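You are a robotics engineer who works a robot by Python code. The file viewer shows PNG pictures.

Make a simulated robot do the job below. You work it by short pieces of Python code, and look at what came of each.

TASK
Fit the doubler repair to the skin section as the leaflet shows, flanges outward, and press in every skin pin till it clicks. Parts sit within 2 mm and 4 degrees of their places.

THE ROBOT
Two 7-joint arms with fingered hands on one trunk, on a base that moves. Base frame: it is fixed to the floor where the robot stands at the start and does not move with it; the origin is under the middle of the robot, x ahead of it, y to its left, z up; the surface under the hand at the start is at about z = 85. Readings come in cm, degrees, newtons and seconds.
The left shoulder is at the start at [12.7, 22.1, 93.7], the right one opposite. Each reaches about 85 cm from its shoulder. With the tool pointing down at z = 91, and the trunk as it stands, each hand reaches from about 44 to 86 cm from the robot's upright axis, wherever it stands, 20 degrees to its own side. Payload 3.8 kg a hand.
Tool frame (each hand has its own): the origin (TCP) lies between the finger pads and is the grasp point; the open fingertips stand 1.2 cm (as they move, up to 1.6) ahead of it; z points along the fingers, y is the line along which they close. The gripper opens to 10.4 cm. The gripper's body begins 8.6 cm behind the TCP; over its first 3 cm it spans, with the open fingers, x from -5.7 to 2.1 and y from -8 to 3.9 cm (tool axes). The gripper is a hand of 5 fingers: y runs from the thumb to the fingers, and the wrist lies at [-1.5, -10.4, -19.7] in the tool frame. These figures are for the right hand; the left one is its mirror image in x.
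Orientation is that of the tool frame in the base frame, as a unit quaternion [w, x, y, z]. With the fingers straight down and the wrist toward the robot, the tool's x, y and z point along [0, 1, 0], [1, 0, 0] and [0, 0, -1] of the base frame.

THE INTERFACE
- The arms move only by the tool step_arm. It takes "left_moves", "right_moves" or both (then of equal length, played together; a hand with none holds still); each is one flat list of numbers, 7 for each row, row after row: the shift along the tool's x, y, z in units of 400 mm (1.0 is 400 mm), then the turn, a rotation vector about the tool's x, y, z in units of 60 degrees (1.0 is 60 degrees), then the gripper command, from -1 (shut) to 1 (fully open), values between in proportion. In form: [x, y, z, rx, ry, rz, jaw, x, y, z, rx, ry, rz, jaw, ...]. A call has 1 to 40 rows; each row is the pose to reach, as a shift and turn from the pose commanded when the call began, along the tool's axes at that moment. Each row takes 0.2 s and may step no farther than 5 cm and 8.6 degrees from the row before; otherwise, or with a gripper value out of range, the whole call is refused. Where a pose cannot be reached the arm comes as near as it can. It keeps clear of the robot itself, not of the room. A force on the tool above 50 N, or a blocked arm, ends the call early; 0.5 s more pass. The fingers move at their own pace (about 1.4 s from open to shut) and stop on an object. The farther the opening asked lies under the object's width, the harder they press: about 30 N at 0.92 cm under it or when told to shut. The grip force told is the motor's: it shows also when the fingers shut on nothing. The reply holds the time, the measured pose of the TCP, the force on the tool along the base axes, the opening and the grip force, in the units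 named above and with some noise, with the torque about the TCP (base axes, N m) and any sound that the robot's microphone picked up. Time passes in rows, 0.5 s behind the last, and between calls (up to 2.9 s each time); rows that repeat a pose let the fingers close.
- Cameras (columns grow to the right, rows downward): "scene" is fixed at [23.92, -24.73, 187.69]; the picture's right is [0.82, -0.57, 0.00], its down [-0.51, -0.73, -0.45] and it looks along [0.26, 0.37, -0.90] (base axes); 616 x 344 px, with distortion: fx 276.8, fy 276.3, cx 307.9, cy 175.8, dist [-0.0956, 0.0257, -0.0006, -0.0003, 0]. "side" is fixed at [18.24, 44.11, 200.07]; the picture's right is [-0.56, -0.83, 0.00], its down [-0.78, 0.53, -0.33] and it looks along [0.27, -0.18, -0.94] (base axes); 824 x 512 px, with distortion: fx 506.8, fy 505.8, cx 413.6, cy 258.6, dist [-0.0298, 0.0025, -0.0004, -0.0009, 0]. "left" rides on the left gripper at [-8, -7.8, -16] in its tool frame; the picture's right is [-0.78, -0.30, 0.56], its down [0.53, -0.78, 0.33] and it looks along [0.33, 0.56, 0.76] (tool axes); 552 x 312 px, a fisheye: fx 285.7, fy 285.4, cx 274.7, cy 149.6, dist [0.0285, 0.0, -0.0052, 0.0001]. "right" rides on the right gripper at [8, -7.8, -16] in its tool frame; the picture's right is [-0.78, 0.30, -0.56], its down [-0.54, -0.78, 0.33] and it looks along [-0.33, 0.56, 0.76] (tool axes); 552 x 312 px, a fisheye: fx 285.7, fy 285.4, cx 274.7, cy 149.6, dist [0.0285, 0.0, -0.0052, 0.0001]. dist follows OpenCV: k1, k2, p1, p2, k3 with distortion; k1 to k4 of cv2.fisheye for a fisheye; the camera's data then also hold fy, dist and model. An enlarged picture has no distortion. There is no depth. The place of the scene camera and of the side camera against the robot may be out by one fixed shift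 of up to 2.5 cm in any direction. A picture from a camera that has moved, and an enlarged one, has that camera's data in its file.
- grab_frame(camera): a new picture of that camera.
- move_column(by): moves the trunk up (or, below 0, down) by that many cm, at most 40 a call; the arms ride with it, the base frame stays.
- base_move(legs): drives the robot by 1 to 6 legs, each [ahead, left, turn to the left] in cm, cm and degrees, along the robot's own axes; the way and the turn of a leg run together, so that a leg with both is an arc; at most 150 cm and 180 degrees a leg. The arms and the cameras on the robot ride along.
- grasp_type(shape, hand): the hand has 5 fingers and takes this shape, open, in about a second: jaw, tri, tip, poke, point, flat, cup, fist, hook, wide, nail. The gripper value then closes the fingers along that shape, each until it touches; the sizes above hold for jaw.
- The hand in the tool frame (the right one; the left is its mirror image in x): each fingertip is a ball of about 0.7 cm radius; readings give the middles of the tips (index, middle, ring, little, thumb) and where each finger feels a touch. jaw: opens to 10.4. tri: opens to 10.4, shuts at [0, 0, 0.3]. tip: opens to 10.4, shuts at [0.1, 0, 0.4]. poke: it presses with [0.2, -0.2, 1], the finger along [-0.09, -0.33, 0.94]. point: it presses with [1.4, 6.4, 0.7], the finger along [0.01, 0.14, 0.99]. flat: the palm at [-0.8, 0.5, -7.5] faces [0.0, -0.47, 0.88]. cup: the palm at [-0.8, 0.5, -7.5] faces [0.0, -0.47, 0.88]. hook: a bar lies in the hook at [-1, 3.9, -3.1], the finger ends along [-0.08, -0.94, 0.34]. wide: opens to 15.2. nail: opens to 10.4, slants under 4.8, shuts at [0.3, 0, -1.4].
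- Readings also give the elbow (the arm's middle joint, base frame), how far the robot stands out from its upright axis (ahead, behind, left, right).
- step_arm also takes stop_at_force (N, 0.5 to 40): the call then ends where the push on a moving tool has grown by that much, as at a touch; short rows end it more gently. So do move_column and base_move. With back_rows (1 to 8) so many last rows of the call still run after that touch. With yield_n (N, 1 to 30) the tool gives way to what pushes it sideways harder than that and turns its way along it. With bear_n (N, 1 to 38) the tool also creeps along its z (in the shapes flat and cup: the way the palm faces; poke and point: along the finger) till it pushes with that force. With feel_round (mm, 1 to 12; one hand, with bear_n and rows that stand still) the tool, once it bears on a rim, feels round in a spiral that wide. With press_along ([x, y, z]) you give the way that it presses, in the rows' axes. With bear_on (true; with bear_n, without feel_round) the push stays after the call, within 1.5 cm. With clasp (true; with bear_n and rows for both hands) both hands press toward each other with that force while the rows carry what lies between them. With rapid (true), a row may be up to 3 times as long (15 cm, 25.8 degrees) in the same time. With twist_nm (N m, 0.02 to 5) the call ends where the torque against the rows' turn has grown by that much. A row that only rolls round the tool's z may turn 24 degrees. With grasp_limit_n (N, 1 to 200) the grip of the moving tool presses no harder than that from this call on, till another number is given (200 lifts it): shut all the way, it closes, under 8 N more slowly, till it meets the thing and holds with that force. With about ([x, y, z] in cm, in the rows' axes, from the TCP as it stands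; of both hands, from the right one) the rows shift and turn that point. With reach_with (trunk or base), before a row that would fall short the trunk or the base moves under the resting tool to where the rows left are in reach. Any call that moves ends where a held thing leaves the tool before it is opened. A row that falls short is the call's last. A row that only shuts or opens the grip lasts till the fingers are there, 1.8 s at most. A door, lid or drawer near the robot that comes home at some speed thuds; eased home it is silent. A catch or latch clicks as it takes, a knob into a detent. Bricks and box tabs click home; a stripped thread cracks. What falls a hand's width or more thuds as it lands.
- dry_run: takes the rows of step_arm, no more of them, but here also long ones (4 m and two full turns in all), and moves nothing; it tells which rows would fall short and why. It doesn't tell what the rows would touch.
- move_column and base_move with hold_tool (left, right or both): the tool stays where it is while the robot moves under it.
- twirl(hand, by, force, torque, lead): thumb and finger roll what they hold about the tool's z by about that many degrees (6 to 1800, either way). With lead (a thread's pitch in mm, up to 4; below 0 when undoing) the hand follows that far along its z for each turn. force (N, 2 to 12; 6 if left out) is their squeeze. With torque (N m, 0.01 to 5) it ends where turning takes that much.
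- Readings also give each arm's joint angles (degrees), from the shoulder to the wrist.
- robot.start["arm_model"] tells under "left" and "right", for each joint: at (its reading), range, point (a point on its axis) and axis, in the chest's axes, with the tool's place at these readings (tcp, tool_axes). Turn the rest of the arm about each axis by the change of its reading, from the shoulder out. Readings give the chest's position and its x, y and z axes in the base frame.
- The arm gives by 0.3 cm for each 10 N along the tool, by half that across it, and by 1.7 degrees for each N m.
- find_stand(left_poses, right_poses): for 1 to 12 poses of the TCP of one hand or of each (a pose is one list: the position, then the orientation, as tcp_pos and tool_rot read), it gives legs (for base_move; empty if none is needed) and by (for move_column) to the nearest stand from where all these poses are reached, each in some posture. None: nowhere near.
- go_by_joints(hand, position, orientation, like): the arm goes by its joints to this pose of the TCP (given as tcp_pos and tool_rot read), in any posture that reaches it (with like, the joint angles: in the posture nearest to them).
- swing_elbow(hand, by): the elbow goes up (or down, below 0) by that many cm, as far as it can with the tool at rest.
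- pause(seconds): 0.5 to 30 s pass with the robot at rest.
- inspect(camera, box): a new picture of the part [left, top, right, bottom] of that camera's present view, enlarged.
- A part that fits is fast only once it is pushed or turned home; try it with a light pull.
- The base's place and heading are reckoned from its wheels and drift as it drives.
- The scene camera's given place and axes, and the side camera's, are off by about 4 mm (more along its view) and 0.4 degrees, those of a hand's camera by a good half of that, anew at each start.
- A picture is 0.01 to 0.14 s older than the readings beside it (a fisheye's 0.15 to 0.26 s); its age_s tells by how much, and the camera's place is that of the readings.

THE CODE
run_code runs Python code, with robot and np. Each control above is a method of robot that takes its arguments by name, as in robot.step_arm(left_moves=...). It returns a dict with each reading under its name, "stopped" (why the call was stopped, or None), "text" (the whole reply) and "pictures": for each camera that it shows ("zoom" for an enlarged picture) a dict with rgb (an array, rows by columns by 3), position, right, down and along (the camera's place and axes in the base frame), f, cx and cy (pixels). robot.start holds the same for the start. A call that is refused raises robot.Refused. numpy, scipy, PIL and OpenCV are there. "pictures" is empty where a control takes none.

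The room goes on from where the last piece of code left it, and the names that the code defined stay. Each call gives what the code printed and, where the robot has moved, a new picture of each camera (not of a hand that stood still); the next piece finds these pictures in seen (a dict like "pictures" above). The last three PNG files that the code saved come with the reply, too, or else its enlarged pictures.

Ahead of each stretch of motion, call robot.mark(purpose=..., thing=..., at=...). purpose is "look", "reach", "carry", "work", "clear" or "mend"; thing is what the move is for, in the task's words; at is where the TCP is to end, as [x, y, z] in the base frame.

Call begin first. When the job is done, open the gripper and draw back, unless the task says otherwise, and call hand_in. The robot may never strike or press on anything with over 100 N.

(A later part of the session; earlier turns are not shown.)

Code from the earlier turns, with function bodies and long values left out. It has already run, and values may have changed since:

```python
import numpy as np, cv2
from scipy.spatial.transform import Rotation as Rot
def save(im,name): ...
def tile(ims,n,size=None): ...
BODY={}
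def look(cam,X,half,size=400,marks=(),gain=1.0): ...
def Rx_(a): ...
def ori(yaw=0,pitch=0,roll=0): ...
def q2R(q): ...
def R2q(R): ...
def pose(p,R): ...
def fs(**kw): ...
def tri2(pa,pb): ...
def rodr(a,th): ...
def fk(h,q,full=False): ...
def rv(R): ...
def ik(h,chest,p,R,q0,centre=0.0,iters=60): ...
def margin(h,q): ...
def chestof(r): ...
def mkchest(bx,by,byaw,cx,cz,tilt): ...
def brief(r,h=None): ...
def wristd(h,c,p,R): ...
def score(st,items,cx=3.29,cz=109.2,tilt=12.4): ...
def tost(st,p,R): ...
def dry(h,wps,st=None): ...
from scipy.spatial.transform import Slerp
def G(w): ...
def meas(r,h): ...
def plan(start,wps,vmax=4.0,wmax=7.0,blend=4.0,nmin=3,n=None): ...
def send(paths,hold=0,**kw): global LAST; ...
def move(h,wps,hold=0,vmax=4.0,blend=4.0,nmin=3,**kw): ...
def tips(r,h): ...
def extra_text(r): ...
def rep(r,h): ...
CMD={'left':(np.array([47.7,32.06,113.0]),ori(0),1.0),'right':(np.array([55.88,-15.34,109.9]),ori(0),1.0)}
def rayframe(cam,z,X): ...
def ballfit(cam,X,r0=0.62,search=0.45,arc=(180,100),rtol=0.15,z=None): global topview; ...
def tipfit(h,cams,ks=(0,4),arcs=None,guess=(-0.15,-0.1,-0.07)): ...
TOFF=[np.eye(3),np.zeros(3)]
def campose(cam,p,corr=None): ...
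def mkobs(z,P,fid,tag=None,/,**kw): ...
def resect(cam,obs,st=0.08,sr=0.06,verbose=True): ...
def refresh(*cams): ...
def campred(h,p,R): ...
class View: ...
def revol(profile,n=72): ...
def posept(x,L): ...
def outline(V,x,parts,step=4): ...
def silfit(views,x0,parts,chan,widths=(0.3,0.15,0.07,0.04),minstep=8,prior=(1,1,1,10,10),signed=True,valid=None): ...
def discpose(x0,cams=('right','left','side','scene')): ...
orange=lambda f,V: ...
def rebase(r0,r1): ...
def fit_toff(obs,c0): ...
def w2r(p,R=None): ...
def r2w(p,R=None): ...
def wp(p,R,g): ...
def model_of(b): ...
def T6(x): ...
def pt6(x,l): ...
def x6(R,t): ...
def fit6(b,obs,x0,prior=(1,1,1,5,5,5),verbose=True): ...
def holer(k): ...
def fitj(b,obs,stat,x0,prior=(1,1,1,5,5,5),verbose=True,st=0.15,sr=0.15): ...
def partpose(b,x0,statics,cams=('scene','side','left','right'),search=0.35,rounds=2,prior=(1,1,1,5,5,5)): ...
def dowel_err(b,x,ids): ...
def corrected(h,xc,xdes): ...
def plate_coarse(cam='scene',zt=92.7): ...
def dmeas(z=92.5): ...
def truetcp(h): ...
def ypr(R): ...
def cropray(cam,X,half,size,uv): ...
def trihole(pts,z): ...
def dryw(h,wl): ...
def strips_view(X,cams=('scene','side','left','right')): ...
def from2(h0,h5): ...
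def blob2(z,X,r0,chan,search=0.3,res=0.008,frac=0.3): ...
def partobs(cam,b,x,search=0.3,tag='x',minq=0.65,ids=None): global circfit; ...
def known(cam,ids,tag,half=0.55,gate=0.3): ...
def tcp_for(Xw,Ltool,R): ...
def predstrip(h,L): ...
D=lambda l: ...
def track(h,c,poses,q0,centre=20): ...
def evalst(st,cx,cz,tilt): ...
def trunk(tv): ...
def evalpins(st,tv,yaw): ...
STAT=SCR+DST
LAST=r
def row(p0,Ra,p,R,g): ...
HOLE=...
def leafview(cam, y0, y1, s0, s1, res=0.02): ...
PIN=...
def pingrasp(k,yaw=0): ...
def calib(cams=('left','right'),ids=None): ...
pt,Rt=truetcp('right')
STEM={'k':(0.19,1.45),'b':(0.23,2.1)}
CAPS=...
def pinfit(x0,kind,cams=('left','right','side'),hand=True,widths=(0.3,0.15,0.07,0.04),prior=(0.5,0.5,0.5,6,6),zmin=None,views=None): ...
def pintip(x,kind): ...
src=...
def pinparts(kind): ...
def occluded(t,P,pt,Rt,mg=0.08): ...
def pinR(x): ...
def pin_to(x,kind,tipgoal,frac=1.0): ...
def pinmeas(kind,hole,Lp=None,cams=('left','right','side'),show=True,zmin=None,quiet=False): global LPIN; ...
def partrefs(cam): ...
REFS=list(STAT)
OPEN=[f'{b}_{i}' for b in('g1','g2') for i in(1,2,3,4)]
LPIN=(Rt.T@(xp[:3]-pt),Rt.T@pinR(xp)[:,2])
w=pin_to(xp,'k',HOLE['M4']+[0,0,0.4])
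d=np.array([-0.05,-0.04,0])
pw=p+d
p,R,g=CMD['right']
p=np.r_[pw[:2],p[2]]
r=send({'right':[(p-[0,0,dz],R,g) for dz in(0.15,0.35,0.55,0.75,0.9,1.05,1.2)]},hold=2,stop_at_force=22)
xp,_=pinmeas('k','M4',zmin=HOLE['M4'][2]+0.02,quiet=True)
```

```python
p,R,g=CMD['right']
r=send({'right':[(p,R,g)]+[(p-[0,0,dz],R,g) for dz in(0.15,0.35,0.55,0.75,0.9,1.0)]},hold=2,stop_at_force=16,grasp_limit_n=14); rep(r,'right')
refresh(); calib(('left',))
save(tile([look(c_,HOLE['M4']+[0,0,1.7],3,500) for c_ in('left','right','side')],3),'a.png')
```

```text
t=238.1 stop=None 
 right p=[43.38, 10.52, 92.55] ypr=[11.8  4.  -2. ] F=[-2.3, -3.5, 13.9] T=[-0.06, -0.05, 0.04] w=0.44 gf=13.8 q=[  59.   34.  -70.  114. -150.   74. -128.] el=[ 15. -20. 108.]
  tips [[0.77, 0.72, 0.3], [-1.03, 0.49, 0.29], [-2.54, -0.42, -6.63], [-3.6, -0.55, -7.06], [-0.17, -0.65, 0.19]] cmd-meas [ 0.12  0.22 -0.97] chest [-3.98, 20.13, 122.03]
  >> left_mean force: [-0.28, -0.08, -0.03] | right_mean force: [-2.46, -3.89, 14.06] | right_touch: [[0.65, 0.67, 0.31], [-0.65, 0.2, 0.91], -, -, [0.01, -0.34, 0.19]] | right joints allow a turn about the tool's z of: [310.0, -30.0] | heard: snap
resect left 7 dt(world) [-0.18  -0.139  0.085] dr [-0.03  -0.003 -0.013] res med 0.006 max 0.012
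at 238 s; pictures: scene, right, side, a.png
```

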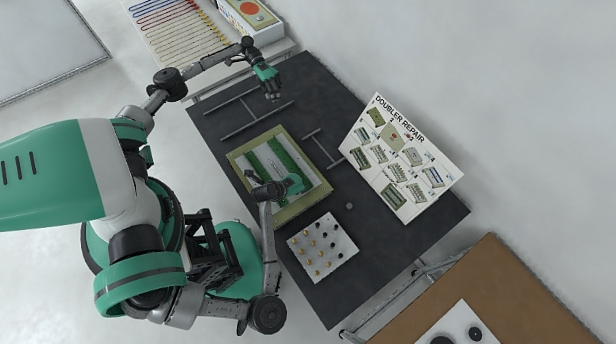

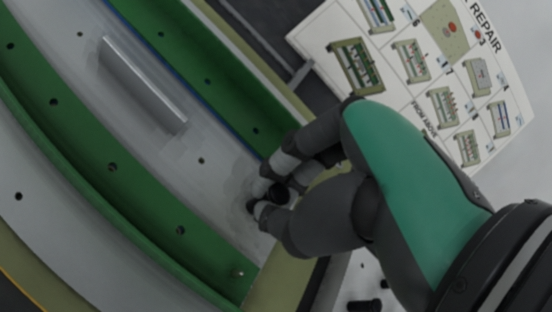

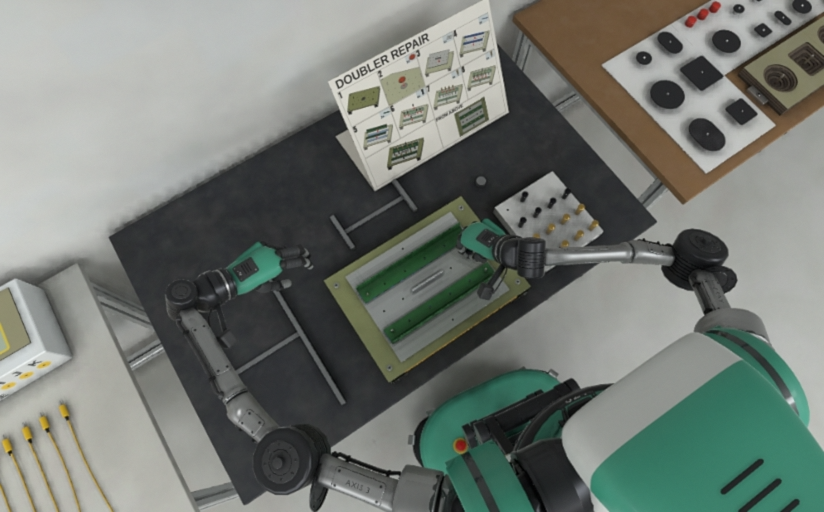

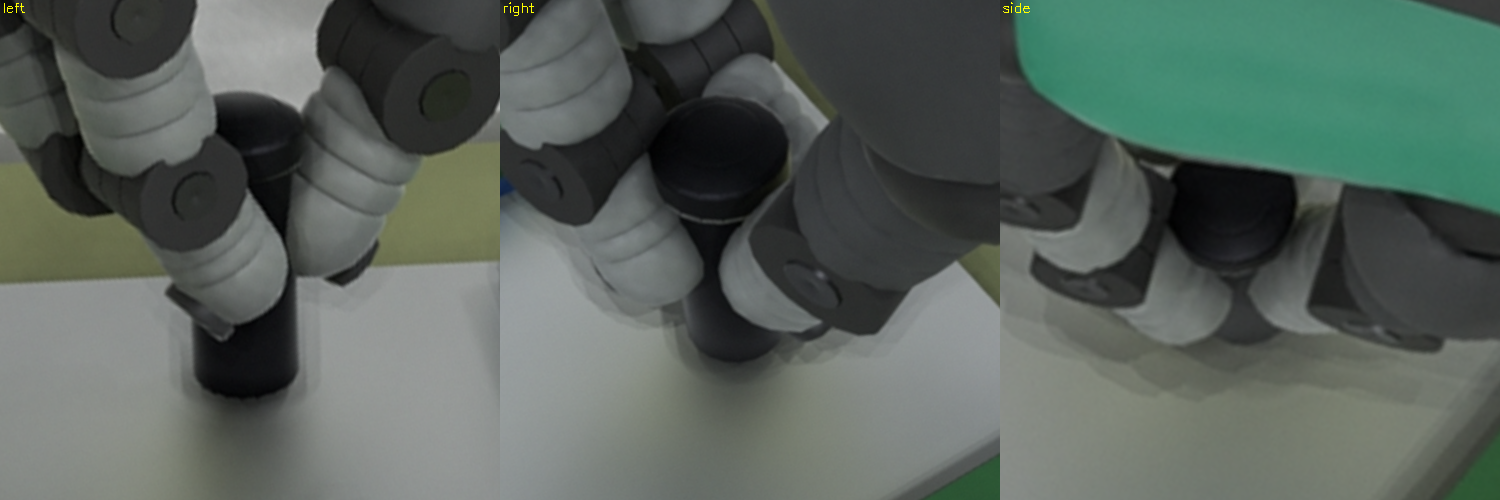

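```python
p,R,g=CMD['right']; zm=r['right_tcp_pos'][2]
robot.mark(purpose='work',thing='black skin pin',at=[float(p[0]),float(p[1]),zm+0.2])
r=send({'right':[(np.r_[p[:2],z_],R,g) for z_ in(p[2]+0.5,zm+0.1,zm+0.45)]},hold=2,grasp_limit_n=7.9); rep(r,'right')
refresh(); calib(('left',))
save(tile([look(c_,HOLE['M4']+[0,0,1.7],3,500) for c_ in('left','right','side')],3),'a.png')
```

```text
t=239.3 stop=None 
 right p=[43.43, 10.62, 92.87] ypr=[11.7  3.1 -1.9] F=[-2.0, -2.1, -4.9] T=[-0.01, 0.04, -0.01] w=0.38 gf=8.7 q=[  59.   34.  -70.  114. -149.   75. -129.] el=[ 15. -20. 108.]
  tips [[0.77, 0.81, 0.26], [-0.95, 0.37, 0.19], [-2.54, -0.42, -6.63], [-3.57, -0.54, -6.96], [0.05, -0.46, 0.08]] cmd-meas [0.07 0.12 0.13] chest [-3.71, 20.07, 122.01]
  >> left_mean force: [0.25, -0.03, -0.14] | right_mean force: [-1.62, -1.55, -4.31] | right_touch: [[0.66, 0.65, 0.28], [-0.52, 0.32, 0.82], -, -, [0.08, -0.3, 0.19]] | right joints allow a turn about the tool's z of: [60.0, -30.0]
resect left 7 dt(world) [-0.128 -0.044  0.031] dr [-0.024 -0.054 -0.085] res med 0.004 max 0.009
at 239 s; pictures: scene, right, side, a.png
```

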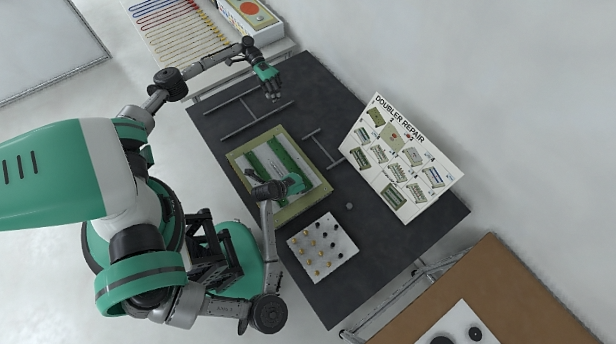

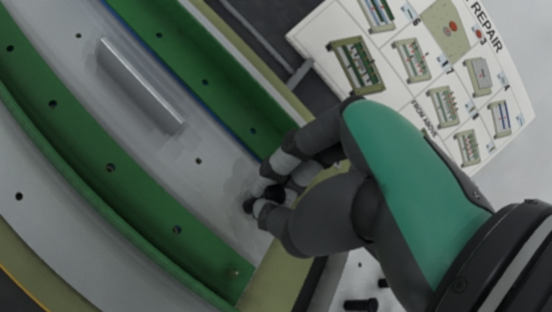

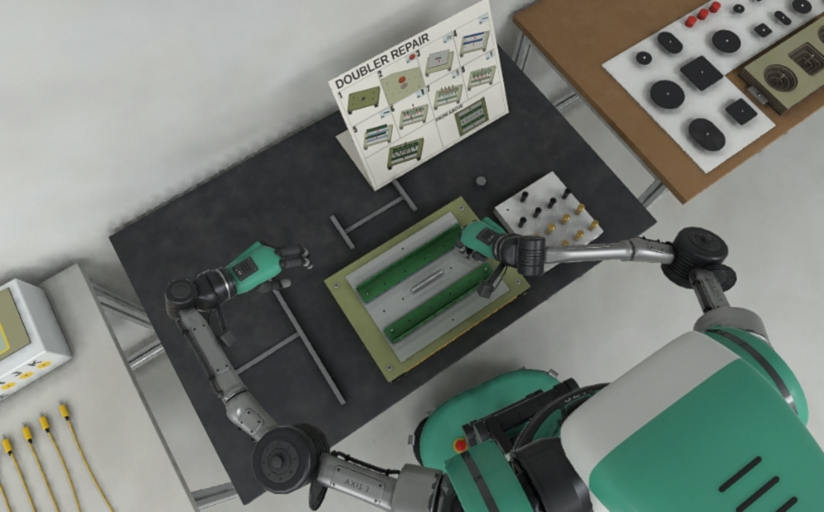

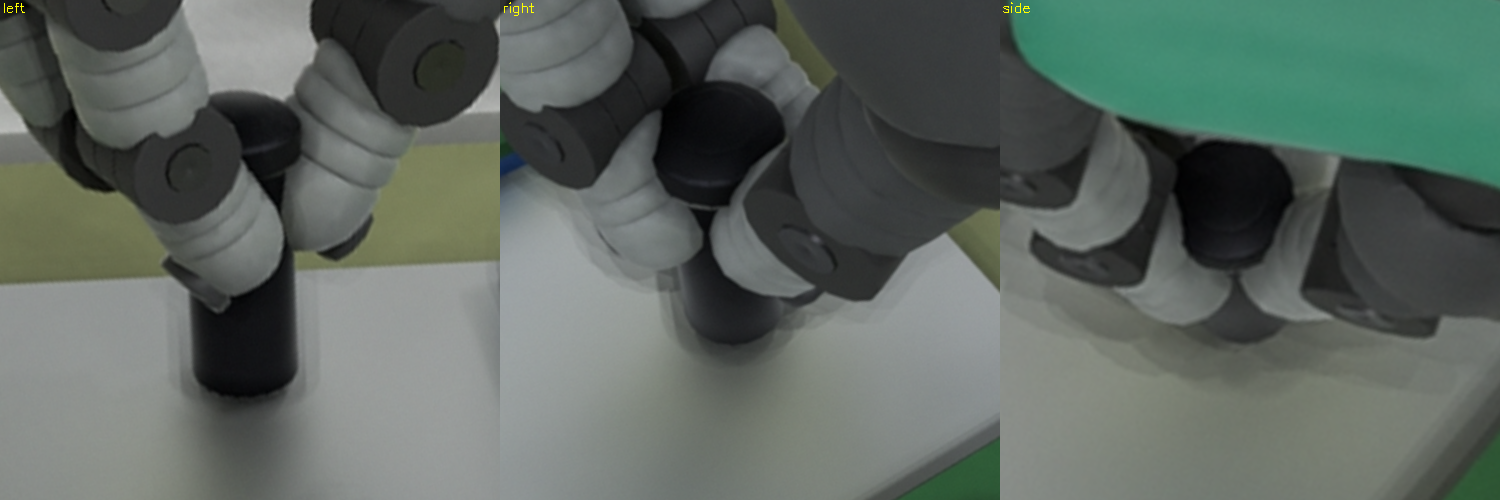

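```python
src='''
GRIP=np.array([0.14,0.26,0.0]); ERR={'rack':np.array([-0.3,-0.16,-0.15]),'skin':np.array([-0.33,-0.2,-0.14])}
NAME={'k':'black skin pin','b':'brass skin pin'}
def kindof(k): return 'k' if k[1] in '01' else 'b'
def goalrack(k,yaw=0):
    R_=ori(yaw); return PIN[k]+[0,0,2.72]-R_@GRIP,R_
def fetch(k,yaw=0,zt=97.0,shift=(0,0,0)):
    p,R,_=CMD['right']; g=G(2.7); pg,Rg=goalrack(k,yaw); pg=pg-ERR['rack']; p=p+shift
    robot.mark(purpose='clear',thing=NAME[KIND],at=[float(p[0]),float(p[1]),zt])
    r=send({'right':[(p-[0,0,0.15],R,g)]}); 
    if r['right_gripper_width']<2.2: r=send({'right':[CMD['right']]})
    robot.mark(purpose='reach',thing=NAME[kindof(k)],at=[float(v) for v in w2r(pg)])
    pw=r2w(p); d=pg-pw; d[2]=0; d/=np.linalg.norm(d)
    wl=[(np.r_[p[:2],zt-0.6],R,g),wp(np.r_[pw[:2]+3*d[:2],zt+0.3],R,g),wp(np.r_[pg[:2]-3*d[:2],min(zt,96.0)],Rg,g),wp(pg+[0,0,3.6],Rg,g),wp(pg,Rg,g)]
    r=send({'right':plan(CMD['right'],wl,vmax=3.2,blend=1.5)},hold=2); rep(r,'right')
    return rackmeas(k)
def rackmeas(k):
    refresh('right','left','side'); pt,Rt=truetcp('right')
    global CAPS
    old=CAPS; CAPS=[(np.array(a)+[0,np.sign(a[1])*1.0,0],np.array(b)+[0,np.sign(a[1])*0.9,0],r_) for a,b,r_ in old]
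    try: x,sd,info,ims,VW=pinfit(np.r_[PIN[k]+[0.15,0,0],0,0],kindof(k),cams=('right',),prior=(0.5,0.5,0.002,0.02,0.02),zmin=90.6,widths=(0.4,0.2,0.08,0.04))
    finally: CAPS=old
    L=Rt.T@(x[:3]+[0,0,2.4]-pt); e=Rt@np.r_[L[:2]-GRIP[:2],0]
    print('rack pin in tool',L.round(2),info,'-> shift',e.round(2))
    save(tile(ims+[look('left',PIN[k]+[0,0,2.2],3,500)],2),'a.png')
    return np.r_[e[:2],0]
def grab(e):
    p,R,g=CMD['right']; p=p+TOFF[0].T@e
    r=send({'right':[(p,R,G(2.3))]+[(p,R,-1.0)]*5},grasp_limit_n=7.9); rep(r,'right')
    T=r.get('right_touch') or [None]*5
    return r['right_gripper_force']>4.5 and all(T[i] is not None for i in(0,1,4))
def carry(kind,hole,yaw,zt,gap=0.7):
    global LPIN,KIND
    KIND=kind; p,R,g=CMD['right']; ls=STEM[kind][1]
    Rh=ori(yaw); ax=Rh@LP0[1]; Rh=Rot.from_rotvec(np.cross(ax,[0,0,1.])).as_matrix()@Rh
    ph=HOLE[hole]+[0,0,gap+ls]-Rh@LP0[0]-ERR['skin']
    robot.mark(purpose='carry',thing=NAME[kind],at=[float(v) for v in w2r(ph-[0,0,gap+ls])])
    pw=r2w(p); d=ph-pw; d[2]=0; d/=np.linalg.norm(d)
    lift=[(p+[0,0,dz],R,g) for dz in(0.0,0.3,1.0,2.0)]
    z1=91.7+2.75+ls+0.4
    wl=[(np.r_[p[:2],z1],R,g),wp(np.r_[pw[:2]+4*d[:2],max(zt,z1+0.6)],R,g),wp(np.r_[ph[:2]-3*d[:2],zt],Rh,g),wp(np.r_[ph[:2],max(zt-0.8,ph[2]+0.8)],Rh,g),wp(ph,Rh,g)]
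    pl=plan(lift[-1],wl,vmax=3.2,blend=1.5)
    r=send({'right':lift+pl},hold=2); rep(r,'right')
    return pinmeas(kind,hole,Lp=LP0,quiet=True)[0]
def insert(x,kind,hole,depth):
    tip=pintip(x,kind); h=tip[2]-HOLE[hole][2]
    w,R,g=pin_to(x,kind,HOLE[hole]+[0,0,0.3]); p0,Ra,_=CMD['right']
    robot.mark(purpose='work',thing=NAME[kind],at=[float(v) for v in w-[0,0,0.3+STEM[kind][1]]])
    Rm=Slerp([0,1],Rot.from_matrix([Ra,R]))(0.7).as_matrix()
    n=int(np.ceil((depth+0.3-0.2)/0.35)); dz=np.r_[0.05,np.linspace(0.2,depth+0.3,n+1)]
    r=send({'right':[(p0+(w-p0)*[0.7,0.7,0.5],Rm,g),(w,R,g)]+[(w-[0,0,z_],R,g) for z_ in dz]},stop_at_force=4.5); rep(r,'right')
    global SEAT
    SEAT=w-[0,0,0.3+STEM[kind][1]]
    return r
def press(over=1.2,lim=12):
    p,R,g=CMD['right']; z0=p[2]; z1=SEAT[2]-over; n=max(3,int(np.ceil((z0-z1)/0.3)))
    r=send({'right':[(np.r_[SEAT[:2],z_],R,g) for z_ in np.linspace(z0,z1,n+1)[1:]]},hold=1,stop_at_force=26,grasp_limit_n=lim); rep(r,'right')
    return 'snap' in r['text'] or 'click' in r['text']
def pull():
    p,R,g=CMD['right']; zm=LAST['right_tcp_pos'][2]
    r=send({'right':[(np.r_[p[:2],z_],R,g) for z_ in((p[2]+zm)/2,zm+0.1,zm+0.45)]},hold=2,grasp_limit_n=7.9); rep(r,'right')
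    return r['right_mean force'][2]
def seatview(hole):
    refresh(); save(tile([look(c_,HOLE[hole]+[0,0,1.7],3,500) for c_ in('left','right','side')],3),'a.png')
'''
open('lib19.py','w').write(src); exec(src)
KIND='k'; REFS.remove('d_M4')
a=np.radians([-1.0,2.0]); LP0=(np.array([0.19,0.17,2.68]),np.r_[a,-np.sqrt(1-a@a)])
e=fetch('p01',zt=96.5)
```

```text
t=244.0 stop=None 
 right p=[48.22, -9.26, 91.04] ypr=[-0.2 -0.3  0.2] F=[0.4, -0.6, -0.5] T=[0.0, -0.01, 0.04] w=2.55 gf=0.0 q=[  57.   51.  -61.  101. -134.   62. -142.] el=[  9. -26. 111.]
  tips [[0.92, 2.03, 0.41], [-0.76, 1.93, 0.37], [-2.54, -0.68, -5.52], [-3.66, -0.78, -6.19], [-0.02, -2.26, 0.3]] cmd-meas [ 0.18 -0.06 -0.17] chest [-3.69, 20.08, 122.09]
  >> left_mean force: [-0.09, 0.04, 0.13] | right_mean force: [-0.03, 0.09, -0.06] | right joints allow a turn about the tool's z of: [150.0, -20.0]
rack pin in tool [-0.21  0.41  0.58] [('right', 0.36, -0.002)] -> shift [ 0.15 -0.35 -0.  ]
at 244 s; pictures: scene, right, side, a.png
```

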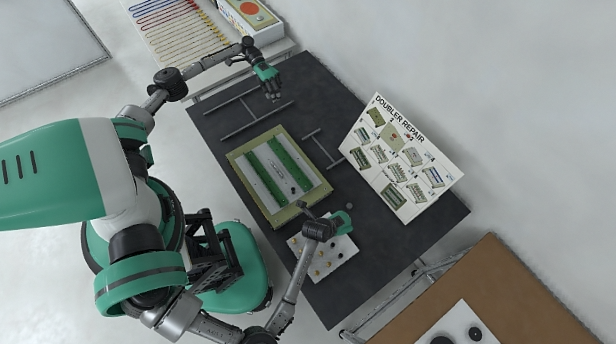

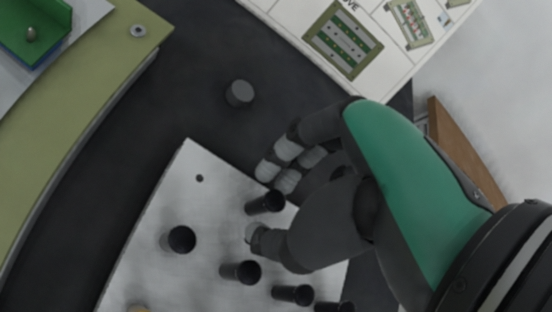

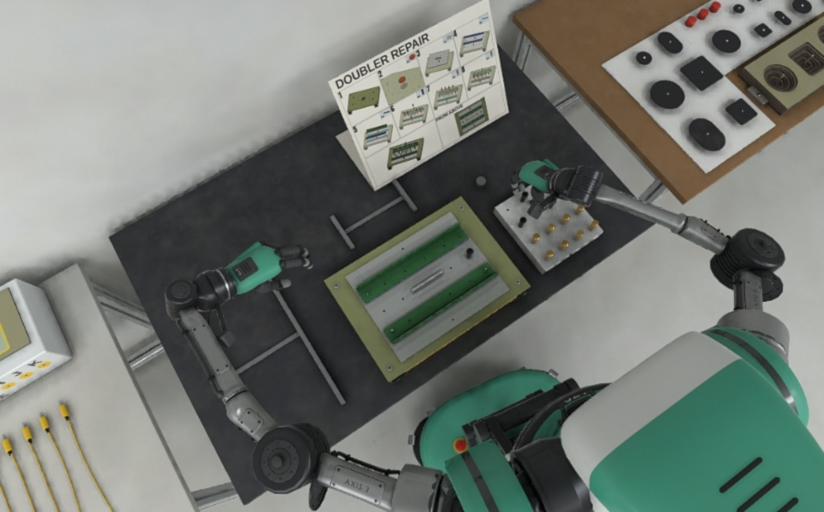

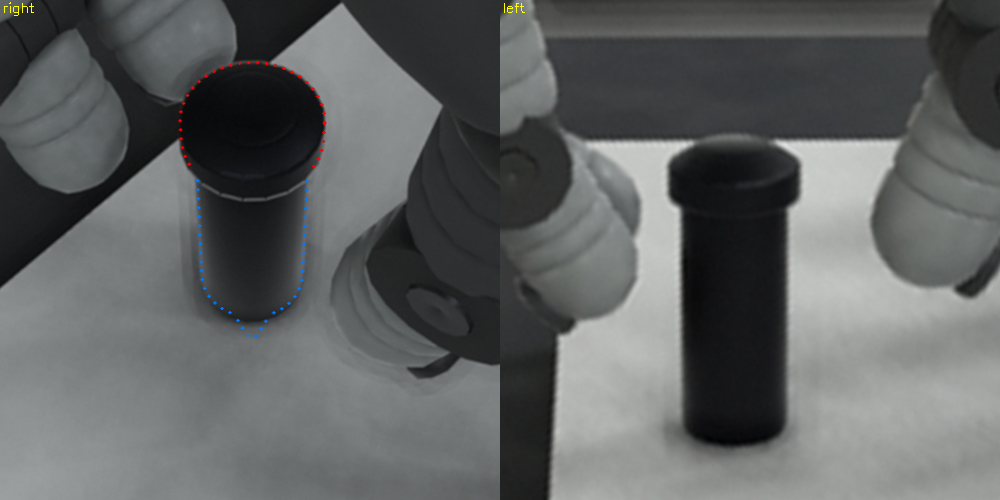

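```python
ok=grab(np.array([0.1,-0.28,-0.05])); print(ok)
if ok: xp=carry('k','M3',12,99.0)
```

```text
t=246.5 stop=None 
 right p=[48.47, -9.53, 91.09] ypr=[-0.2 -0.4  0.1] F=[-0.5, 0.2, 0.4] T=[0.0, -0.04, -0.01] w=0.56 gf=7.0 q=[  57.   51.  -61.  101. -134.   62. -142.] el=[  9. -26. 111.]
  tips [[0.84, 0.9, 0.44], [-0.88, 1.02, 0.33], [-2.55, -0.56, -6.51], [-3.6, -0.58, -7.05], [0.03, -1.11, 0.32]] cmd-meas [ 0.02 -0.07 -0.27] chest [-3.69, 20.08, 122.09]
  >> left_mean force: [-0.08, 0.13, 0.13] | right_mean force: [0.12, -0.15, 0.1] | right_touch: [[0.57, 0.64, 0.23], [-0.48, 0.66, 0.2], -, -, [0.02, -0.46, 0.08]] | right joints allow a turn about the tool's z of: [150.0, -20.0]
True
t=250.5 stop=None 
 right p=[43.5, 15.79, 95.55] ypr=[11.8  1.8 -0.6] F=[-0.4, 0.8, 0.6] T=[-0.03, -0.01, 0.01] w=0.67 gf=8.3 q=[  64.   26.  -72.  111. -146.   81. -125.] el=[ 18. -17. 109.]
  tips [[0.84, 0.9, 0.44], [-0.98, 0.88, 0.31], [-2.52, -0.51, -6.47], [-3.6, -0.52, -6.91], [-0.04, -0.97, 0.21]] cmd-meas [ 0.06 -0.09 -0.33] chest [-3.68, 20.1, 122.05]
  >> left_mean force: [0.06, 0.07, -0.28] | right_mean force: [0.27, -0.13, 0.06] | right_touch: [[0.51, 0.64, 0.18], [-0.49, 0.63, 0.24], -, -, [-0.02, -0.51, -0.03]] | right joints allow a turn about the tool's z of: [310.0, -40.0]
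pin [43.67 16.15 92.68 -0.41  1.95] [('left', 0.51, -0.005), ('right', 0.42, -0.002), ('side', 0.31, 0.004)] | tip-hole [-0.25  0.16  0.97] | in tool [0.11 0.12 2.71] [-0.7  3.8] | tcp err [-0.49  0.05  0.16]
at 251 s; pictures: scene, right, side, a.png
```

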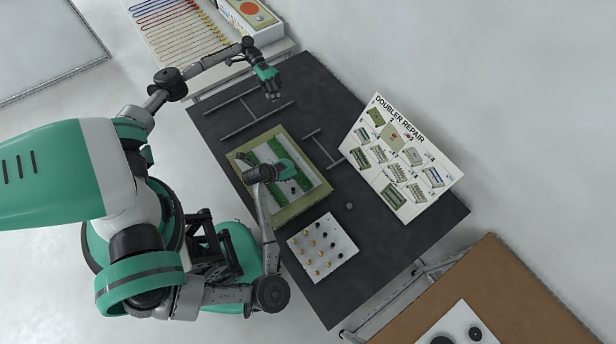

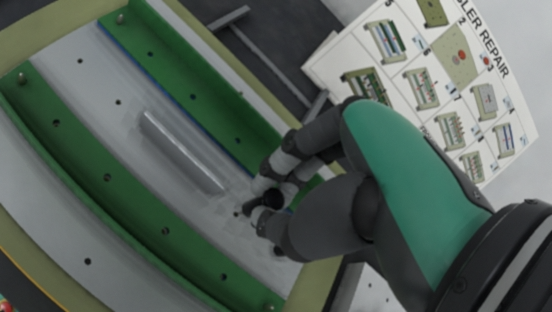

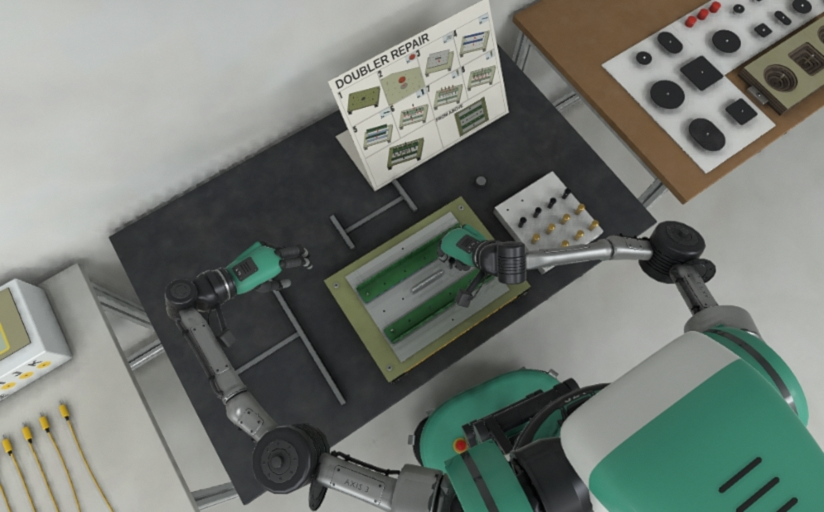

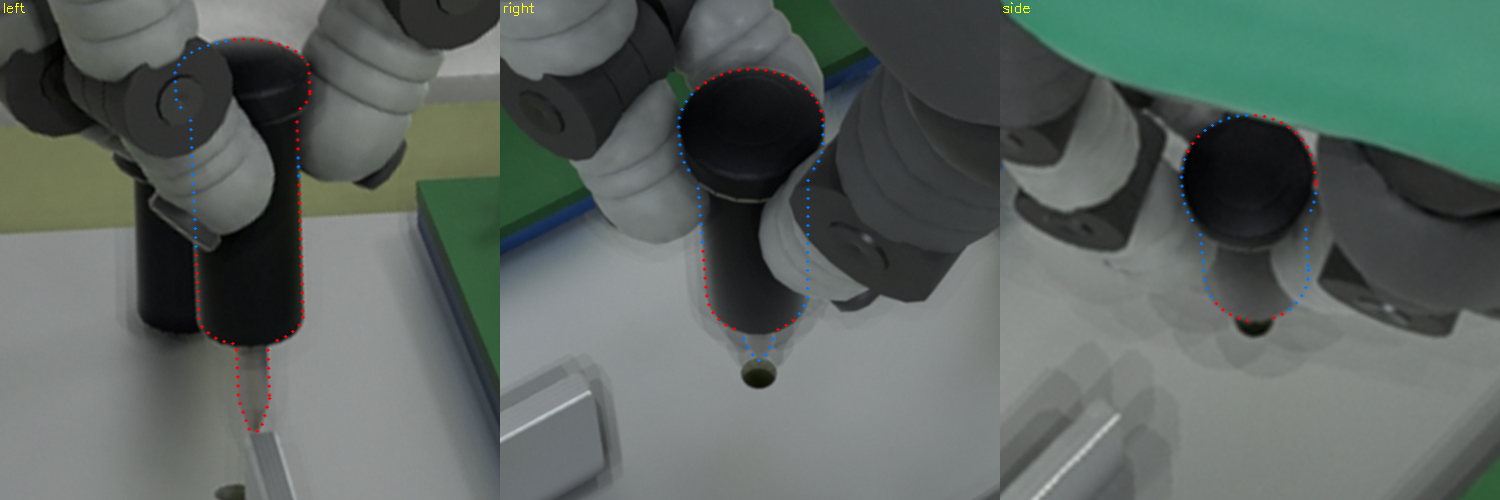

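```python
r=insert(xp,'k','M3',0.6)
if not r['stopped']:
    s_=press(); print('snap',s_)
    if s_: print('pull',pull())
seatview('M3')
```

```text
t=252.1 stop=None 
 right p=[43.62, 15.57, 94.12] ypr=[11.7  3.9 -1. ] F=[-0.2, -0.8, 3.2] T=[0.01, 0.03, -0.01] w=0.67 gf=8.2 q=[  63.   27.  -74.  112. -150.   78. -124.] el=[ 18. -17. 108.]
  tips [[0.84, 0.9, 0.44], [-0.98, 0.88, 0.31], [-2.52, -0.51, -6.47], [-3.6, -0.52, -6.91], [-0.04, -0.97, 0.21]] cmd-meas [ 0.05 -0.06 -0.48] chest [-3.72, 20.09, 122.05]
  >> right_touch: [[0.48, 0.5, 0.27], [-0.62, 0.56, 0.28], -, -, [0.04, -0.52, 0.26]] | right joints allow a turn about the tool's z of: [310.0, -40.0]
t=254.0 stop=None 
 right p=[43.6, 15.62, 92.46] ypr=[11.7  4.2 -0.8] F=[-3.9, -0.2, 13.8] T=[0.01, 0.0, -0.02] w=0.65 gf=11.9 q=[  62.   27.  -75.  110. -152.   76. -123.] el=[ 17. -17. 108.]
  tips [[0.77, 0.68, 0.28], [-0.86, 0.81, 0.19], [-2.52, -0.51, -6.47], [-3.6, -0.52, -6.91], [-0.24, -1.1, 0.23]] cmd-meas [ 0.07 -0.11 -0.87] chest [-4.01, 20.12, 122.04]
  >> right_touch: [[0.55, 0.35, 0.33], [-0.55, 0.37, 0.22], -, -, [-0.1, -0.56, 0.35]] | right joints allow a turn about the tool's z of: [310.0, -40.0] | heard: snap
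snap True
t=255.1 stop=None 
 right p=[43.62, 15.47, 92.85] ypr=[11.7  3.7 -1. ] F=[-0.4, 0.4, -6.4] T=[-0.02, 0.0, 0.01] w=0.45 gf=8.1 q=[  61.   27.  -74.  111. -151.   77. -124.] el=[ 17. -17. 108.]
  tips [[0.95, 0.85, 0.33], [-0.93, 0.8, 0.22], [-2.52, -0.51, -6.47], [-3.6, -0.52, -6.91], [-0.1, -1.09, 0.3]] cmd-meas [0.05 0.04 0.06] chest [-3.71, 20.11, 121.89]
  >> left_mean force: [0.02, 0.31, 0.12] | right_mean force: [-0.37, 0.31, -6.8] | right_touch: [[0.67, 0.53, 0.45], [-0.43, 0.53, 0.32], -, -, [-0.05, -0.51, 0.32]] | right joints allow a turn about the tool's z of: [310.0, -40.0]
pull -6.8
at 255 s; pictures: scene, right, side, a.png
```

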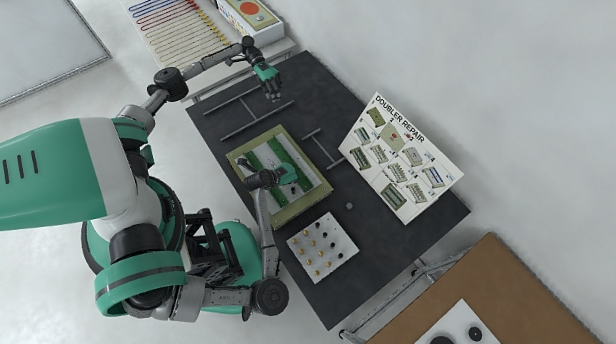

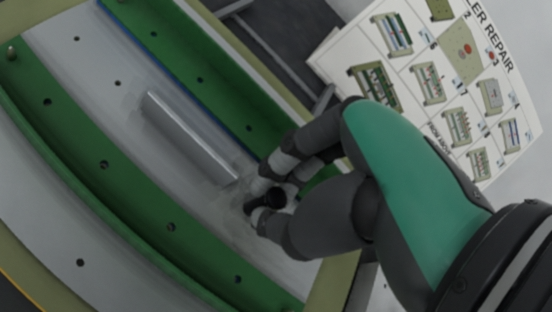

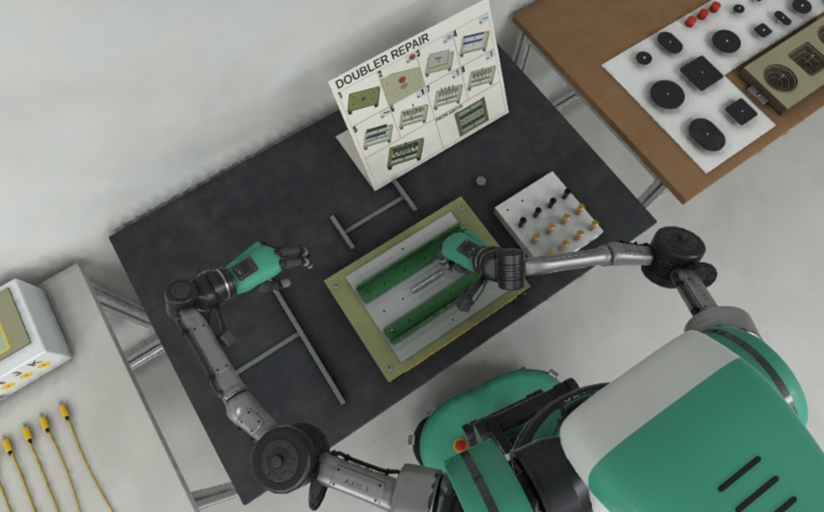

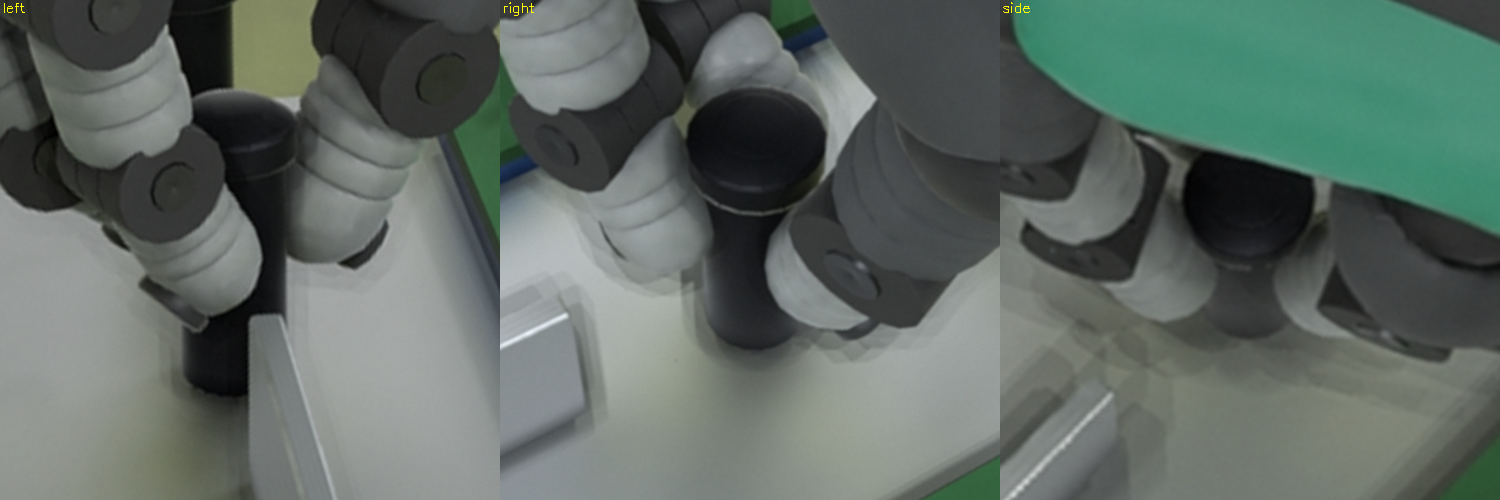

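```python
REFS.remove('d_M3'); ERR['rack']=np.array([-0.38,0.08,0.05]); ERR['skin']=np.array([-0.45,0.0,0.1])
a=np.radians([-1.0,3.2]); LP0=(np.array([0.15,0.14,2.7]),np.r_[a,-np.sqrt(1-a@a)])
e=fetch('p10',zt=97.0)
```

```text
t=260.3 stop=None 
 right p=[43.48, -5.0, 90.76] ypr=[-0.3 -0.1  0.2] F=[1.2, 0.1, 0.6] T=[-0.02, -0.01, -0.02] w=2.54 gf=0.1 q=[  55.   55.  -65.  114. -140.   66. -130.] el=[  7. -27. 111.]
  tips [[0.84, 2.03, 0.39], [-0.97, 1.92, 0.39], [-2.48, -0.83, -5.48], [-3.6, -0.8, -6.19], [-0.03, -2.05, 0.22]] cmd-meas [ 0.01 -0.04 -0.09] chest [-3.82, 20.1, 121.87]
  >> left_mean force: [-0.3, 0.03, -0.21] | right_mean force: [-0.01, -0.06, 0.2] | right joints allow a turn about the tool's z of: [320.0, -30.0]
rack pin in tool [0.21 0.23 0.19] [('right', 0.46, -0.001)] -> shift [-0.03  0.07  0.  ]
at 260 s; pictures: scene, right, side, a.png
```

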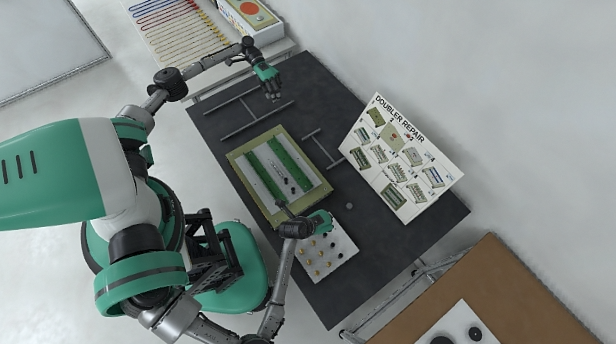

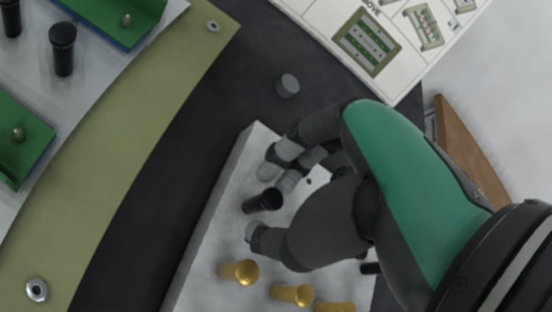

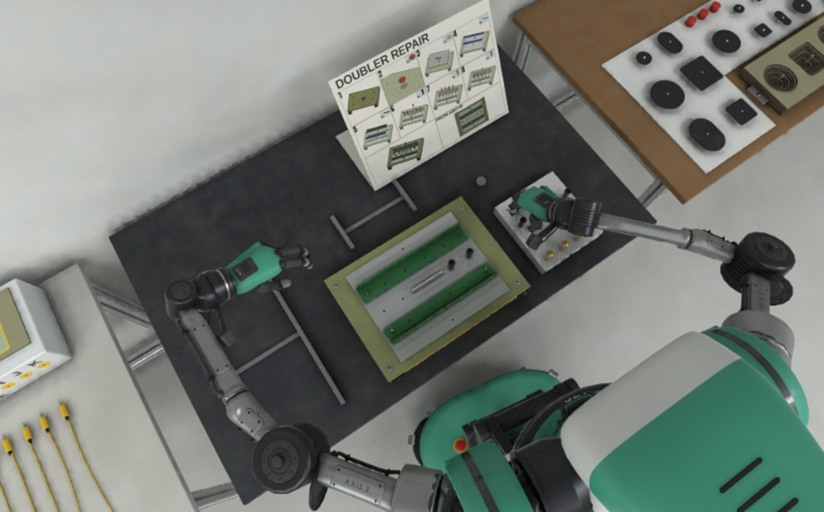

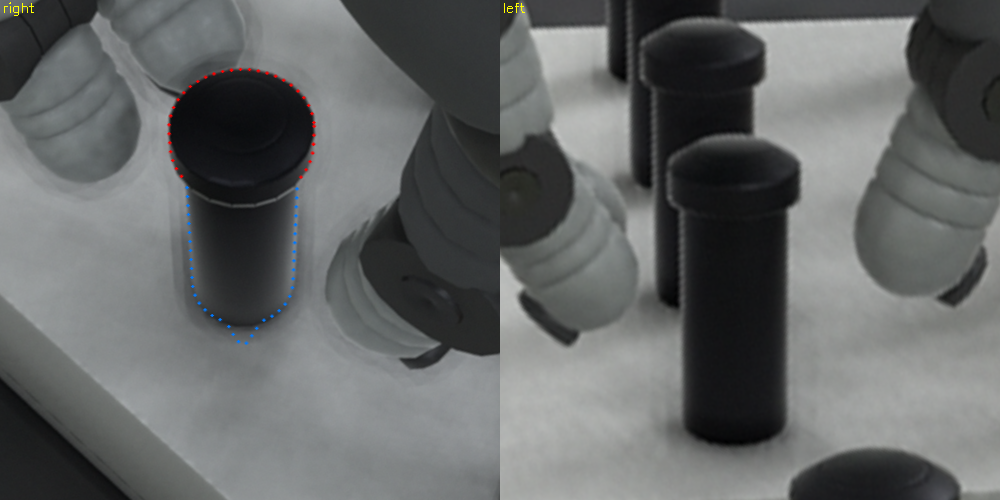

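```python
ok=grab(e); print(ok)
if ok: xp=carry('k','M2',18,99.3)
```

```text
t=262.6 stop=None 
 right p=[43.5, -5.0, 90.8] ypr=[-0.3 -0.1  0.2] F=[-0.5, -0.3, 0.6] T=[-0.01, 0.03, -0.03] w=0.63 gf=5.7 q=[  55.   55.  -65.  114. -140.   66. -130.] el=[  7. -27. 111.]
  tips [[0.93, 1.02, 0.35], [-0.9, 0.79, 0.43], [-2.39, -0.72, -6.22], [-3.58, -0.68, -6.77], [-0.05, -1.16, 0.22]] cmd-meas [-0.03  0.04 -0.13] chest [-3.82, 20.09, 121.87]
  >> left_mean force: [0.04, -0.1, 0.15] | right_mean force: [0.03, 0.01, -0.03] | right_touch: [[0.54, 0.63, 0.39], [-0.48, 0.49, 0.46], -, -, [0.1, -0.52, 0.22]] | right joints allow a turn about the tool's z of: [320.0, -30.0]
True
t=267.1 stop=None 
 right p=[43.71, 28.45, 95.23] ypr=[17.5  3.3 -0.7] F=[-0.5, 0.0, -1.0] T=[-0.03, -0.01, 0.0] w=0.65 gf=5.8 q=[  74.    6.  -84.   96. -145.   77. -118.] el=[ 23.  -8. 112.]
  tips [[0.86, 0.87, 0.35], [-0.9, 0.79, 0.43], [-2.47, -0.41, -6.5], [-3.69, -0.61, -6.94], [-0.06, -1.13, 0.14]] cmd-meas [ 0.01  0.06 -0.23] chest [-3.81, 20.12, 121.99]
  >> left_mean force: [-0.09, -0.48, -0.06] | right_mean force: [-0.06, 0.13, -0.36] | right_touch: [[0.59, 0.63, 0.29], [-0.49, 0.49, 0.29], -, -, [-0.02, -0.56, 0.12]] | right joints allow a turn about the tool's z of: [80.0, -40.0]
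pin [43.88 29.02 92.4   1.08  0.85] [('left', 0.45, 0.001), ('right', 0.44, -0.001), ('side', 0.02, -0.028)] | tip-hole [0.01 0.07 0.7 ] | in tool [0.25 0.11 2.62] [-1.9  3.7] | tcp err [-0.35 -0.06  0.01]
at 267 s; pictures: scene, right, side, a.png
```

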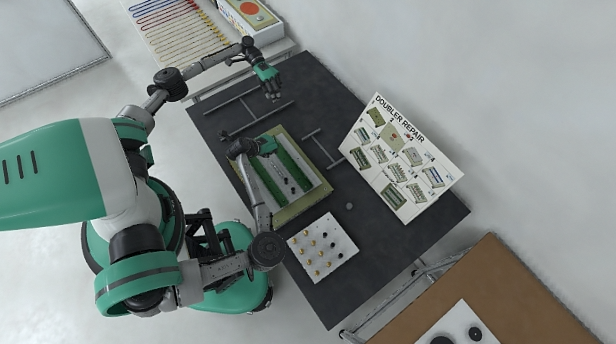

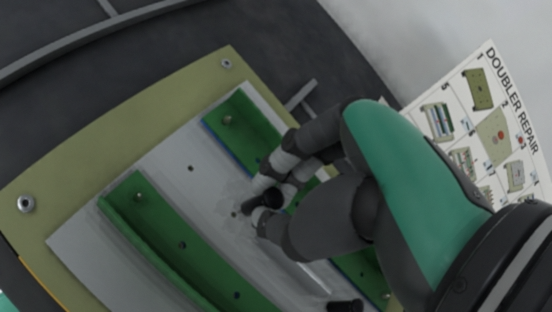

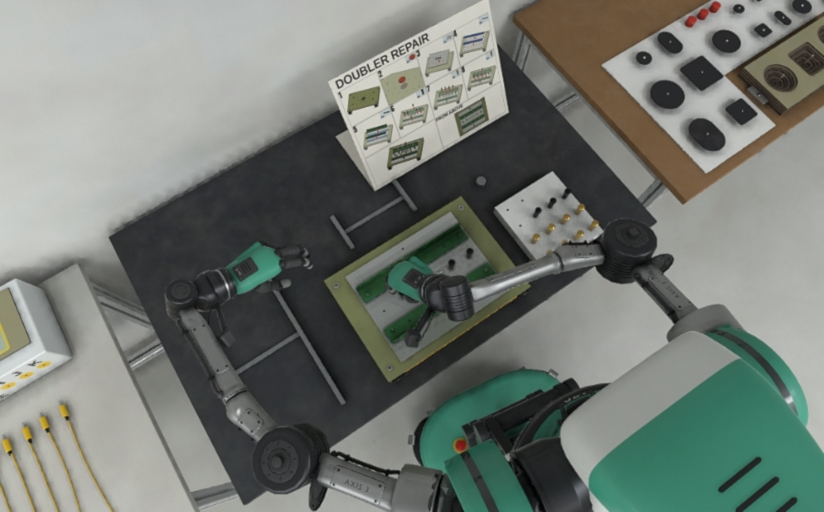

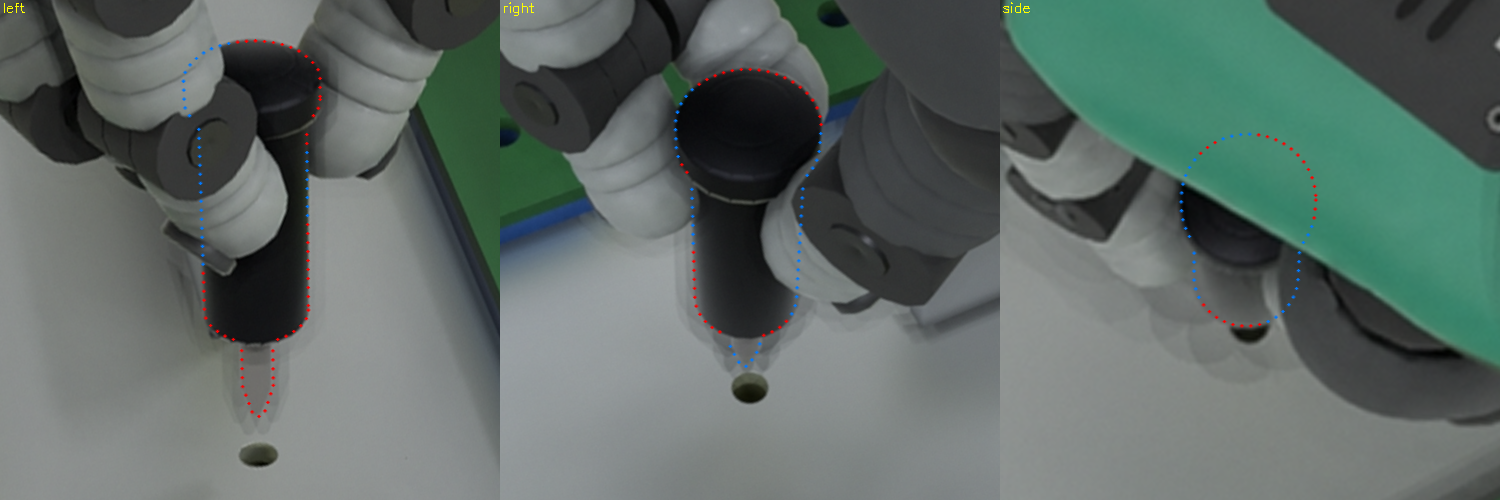

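```python
def setpin(x,kind,hole,depth,over=1.2):
    r=insert(x,kind,hole,depth); ok=False
    if not r['stopped']:
        s_=press(over); print('snap',s_)
        if s_: f=pull(); print('pull',f); ok=f<-2.5
    seatview(hole); return ok
print(setpin(xp,'k','M2',0.6))
```

```text
t=268.7 stop=None 
 right p=[43.65, 28.52, 94.05] ypr=[17.6  3.8 -2.2] F=[0.1, 0.2, 1.2] T=[-0.01, 0.02, 0.01] w=0.69 gf=5.9 q=[  74.    6.  -85.   96. -147.   76. -117.] el=[ 23.  -7. 112.]
  tips [[0.86, 0.87, 0.35], [-0.9, 0.79, 0.43], [-2.47, -0.41, -6.5], [-3.69, -0.61, -6.94], [0.02, -1.12, 0.18]] cmd-meas [ 0.   -0.01 -0.35] chest [-3.83, 20.1, 121.99]
  >> right_touch: [[0.65, 0.59, 0.35], [-0.46, 0.4, 0.26], -, -, [0.12, -0.52, 0.24]] | right joints allow a turn about the tool's z of: [80.0, -40.0]
t=270.6 stop=None 
 right p=[43.51, 28.49, 92.48] ypr=[17.7  4.2 -2. ] F=[-1.4, -2.5, 11.5] T=[0.0, -0.02, 0.02] w=0.69 gf=11.8 q=[  73.    6.  -87.   95. -149.   75. -116.] el=[ 23.  -7. 111.]
  tips [[1.05, 0.98, 0.34], [-1.05, 0.36, 0.24], [-2.47, -0.41, -6.5], [-3.69, -0.61, -6.94], [-0.13, -0.8, 0.12]] cmd-meas [ 0.14  0.02 -0.83] chest [-3.92, 19.98, 121.88]
  >> right_touch: [[0.63, 0.7, 0.31], [-0.51, 0.29, 0.25], -, -, [0.1, -0.28, 0.16]] | right joints allow a turn about the tool's z of: [80.0, -40.0]
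snap False
False
at 271 s; pictures: scene, right, side, a.png
```

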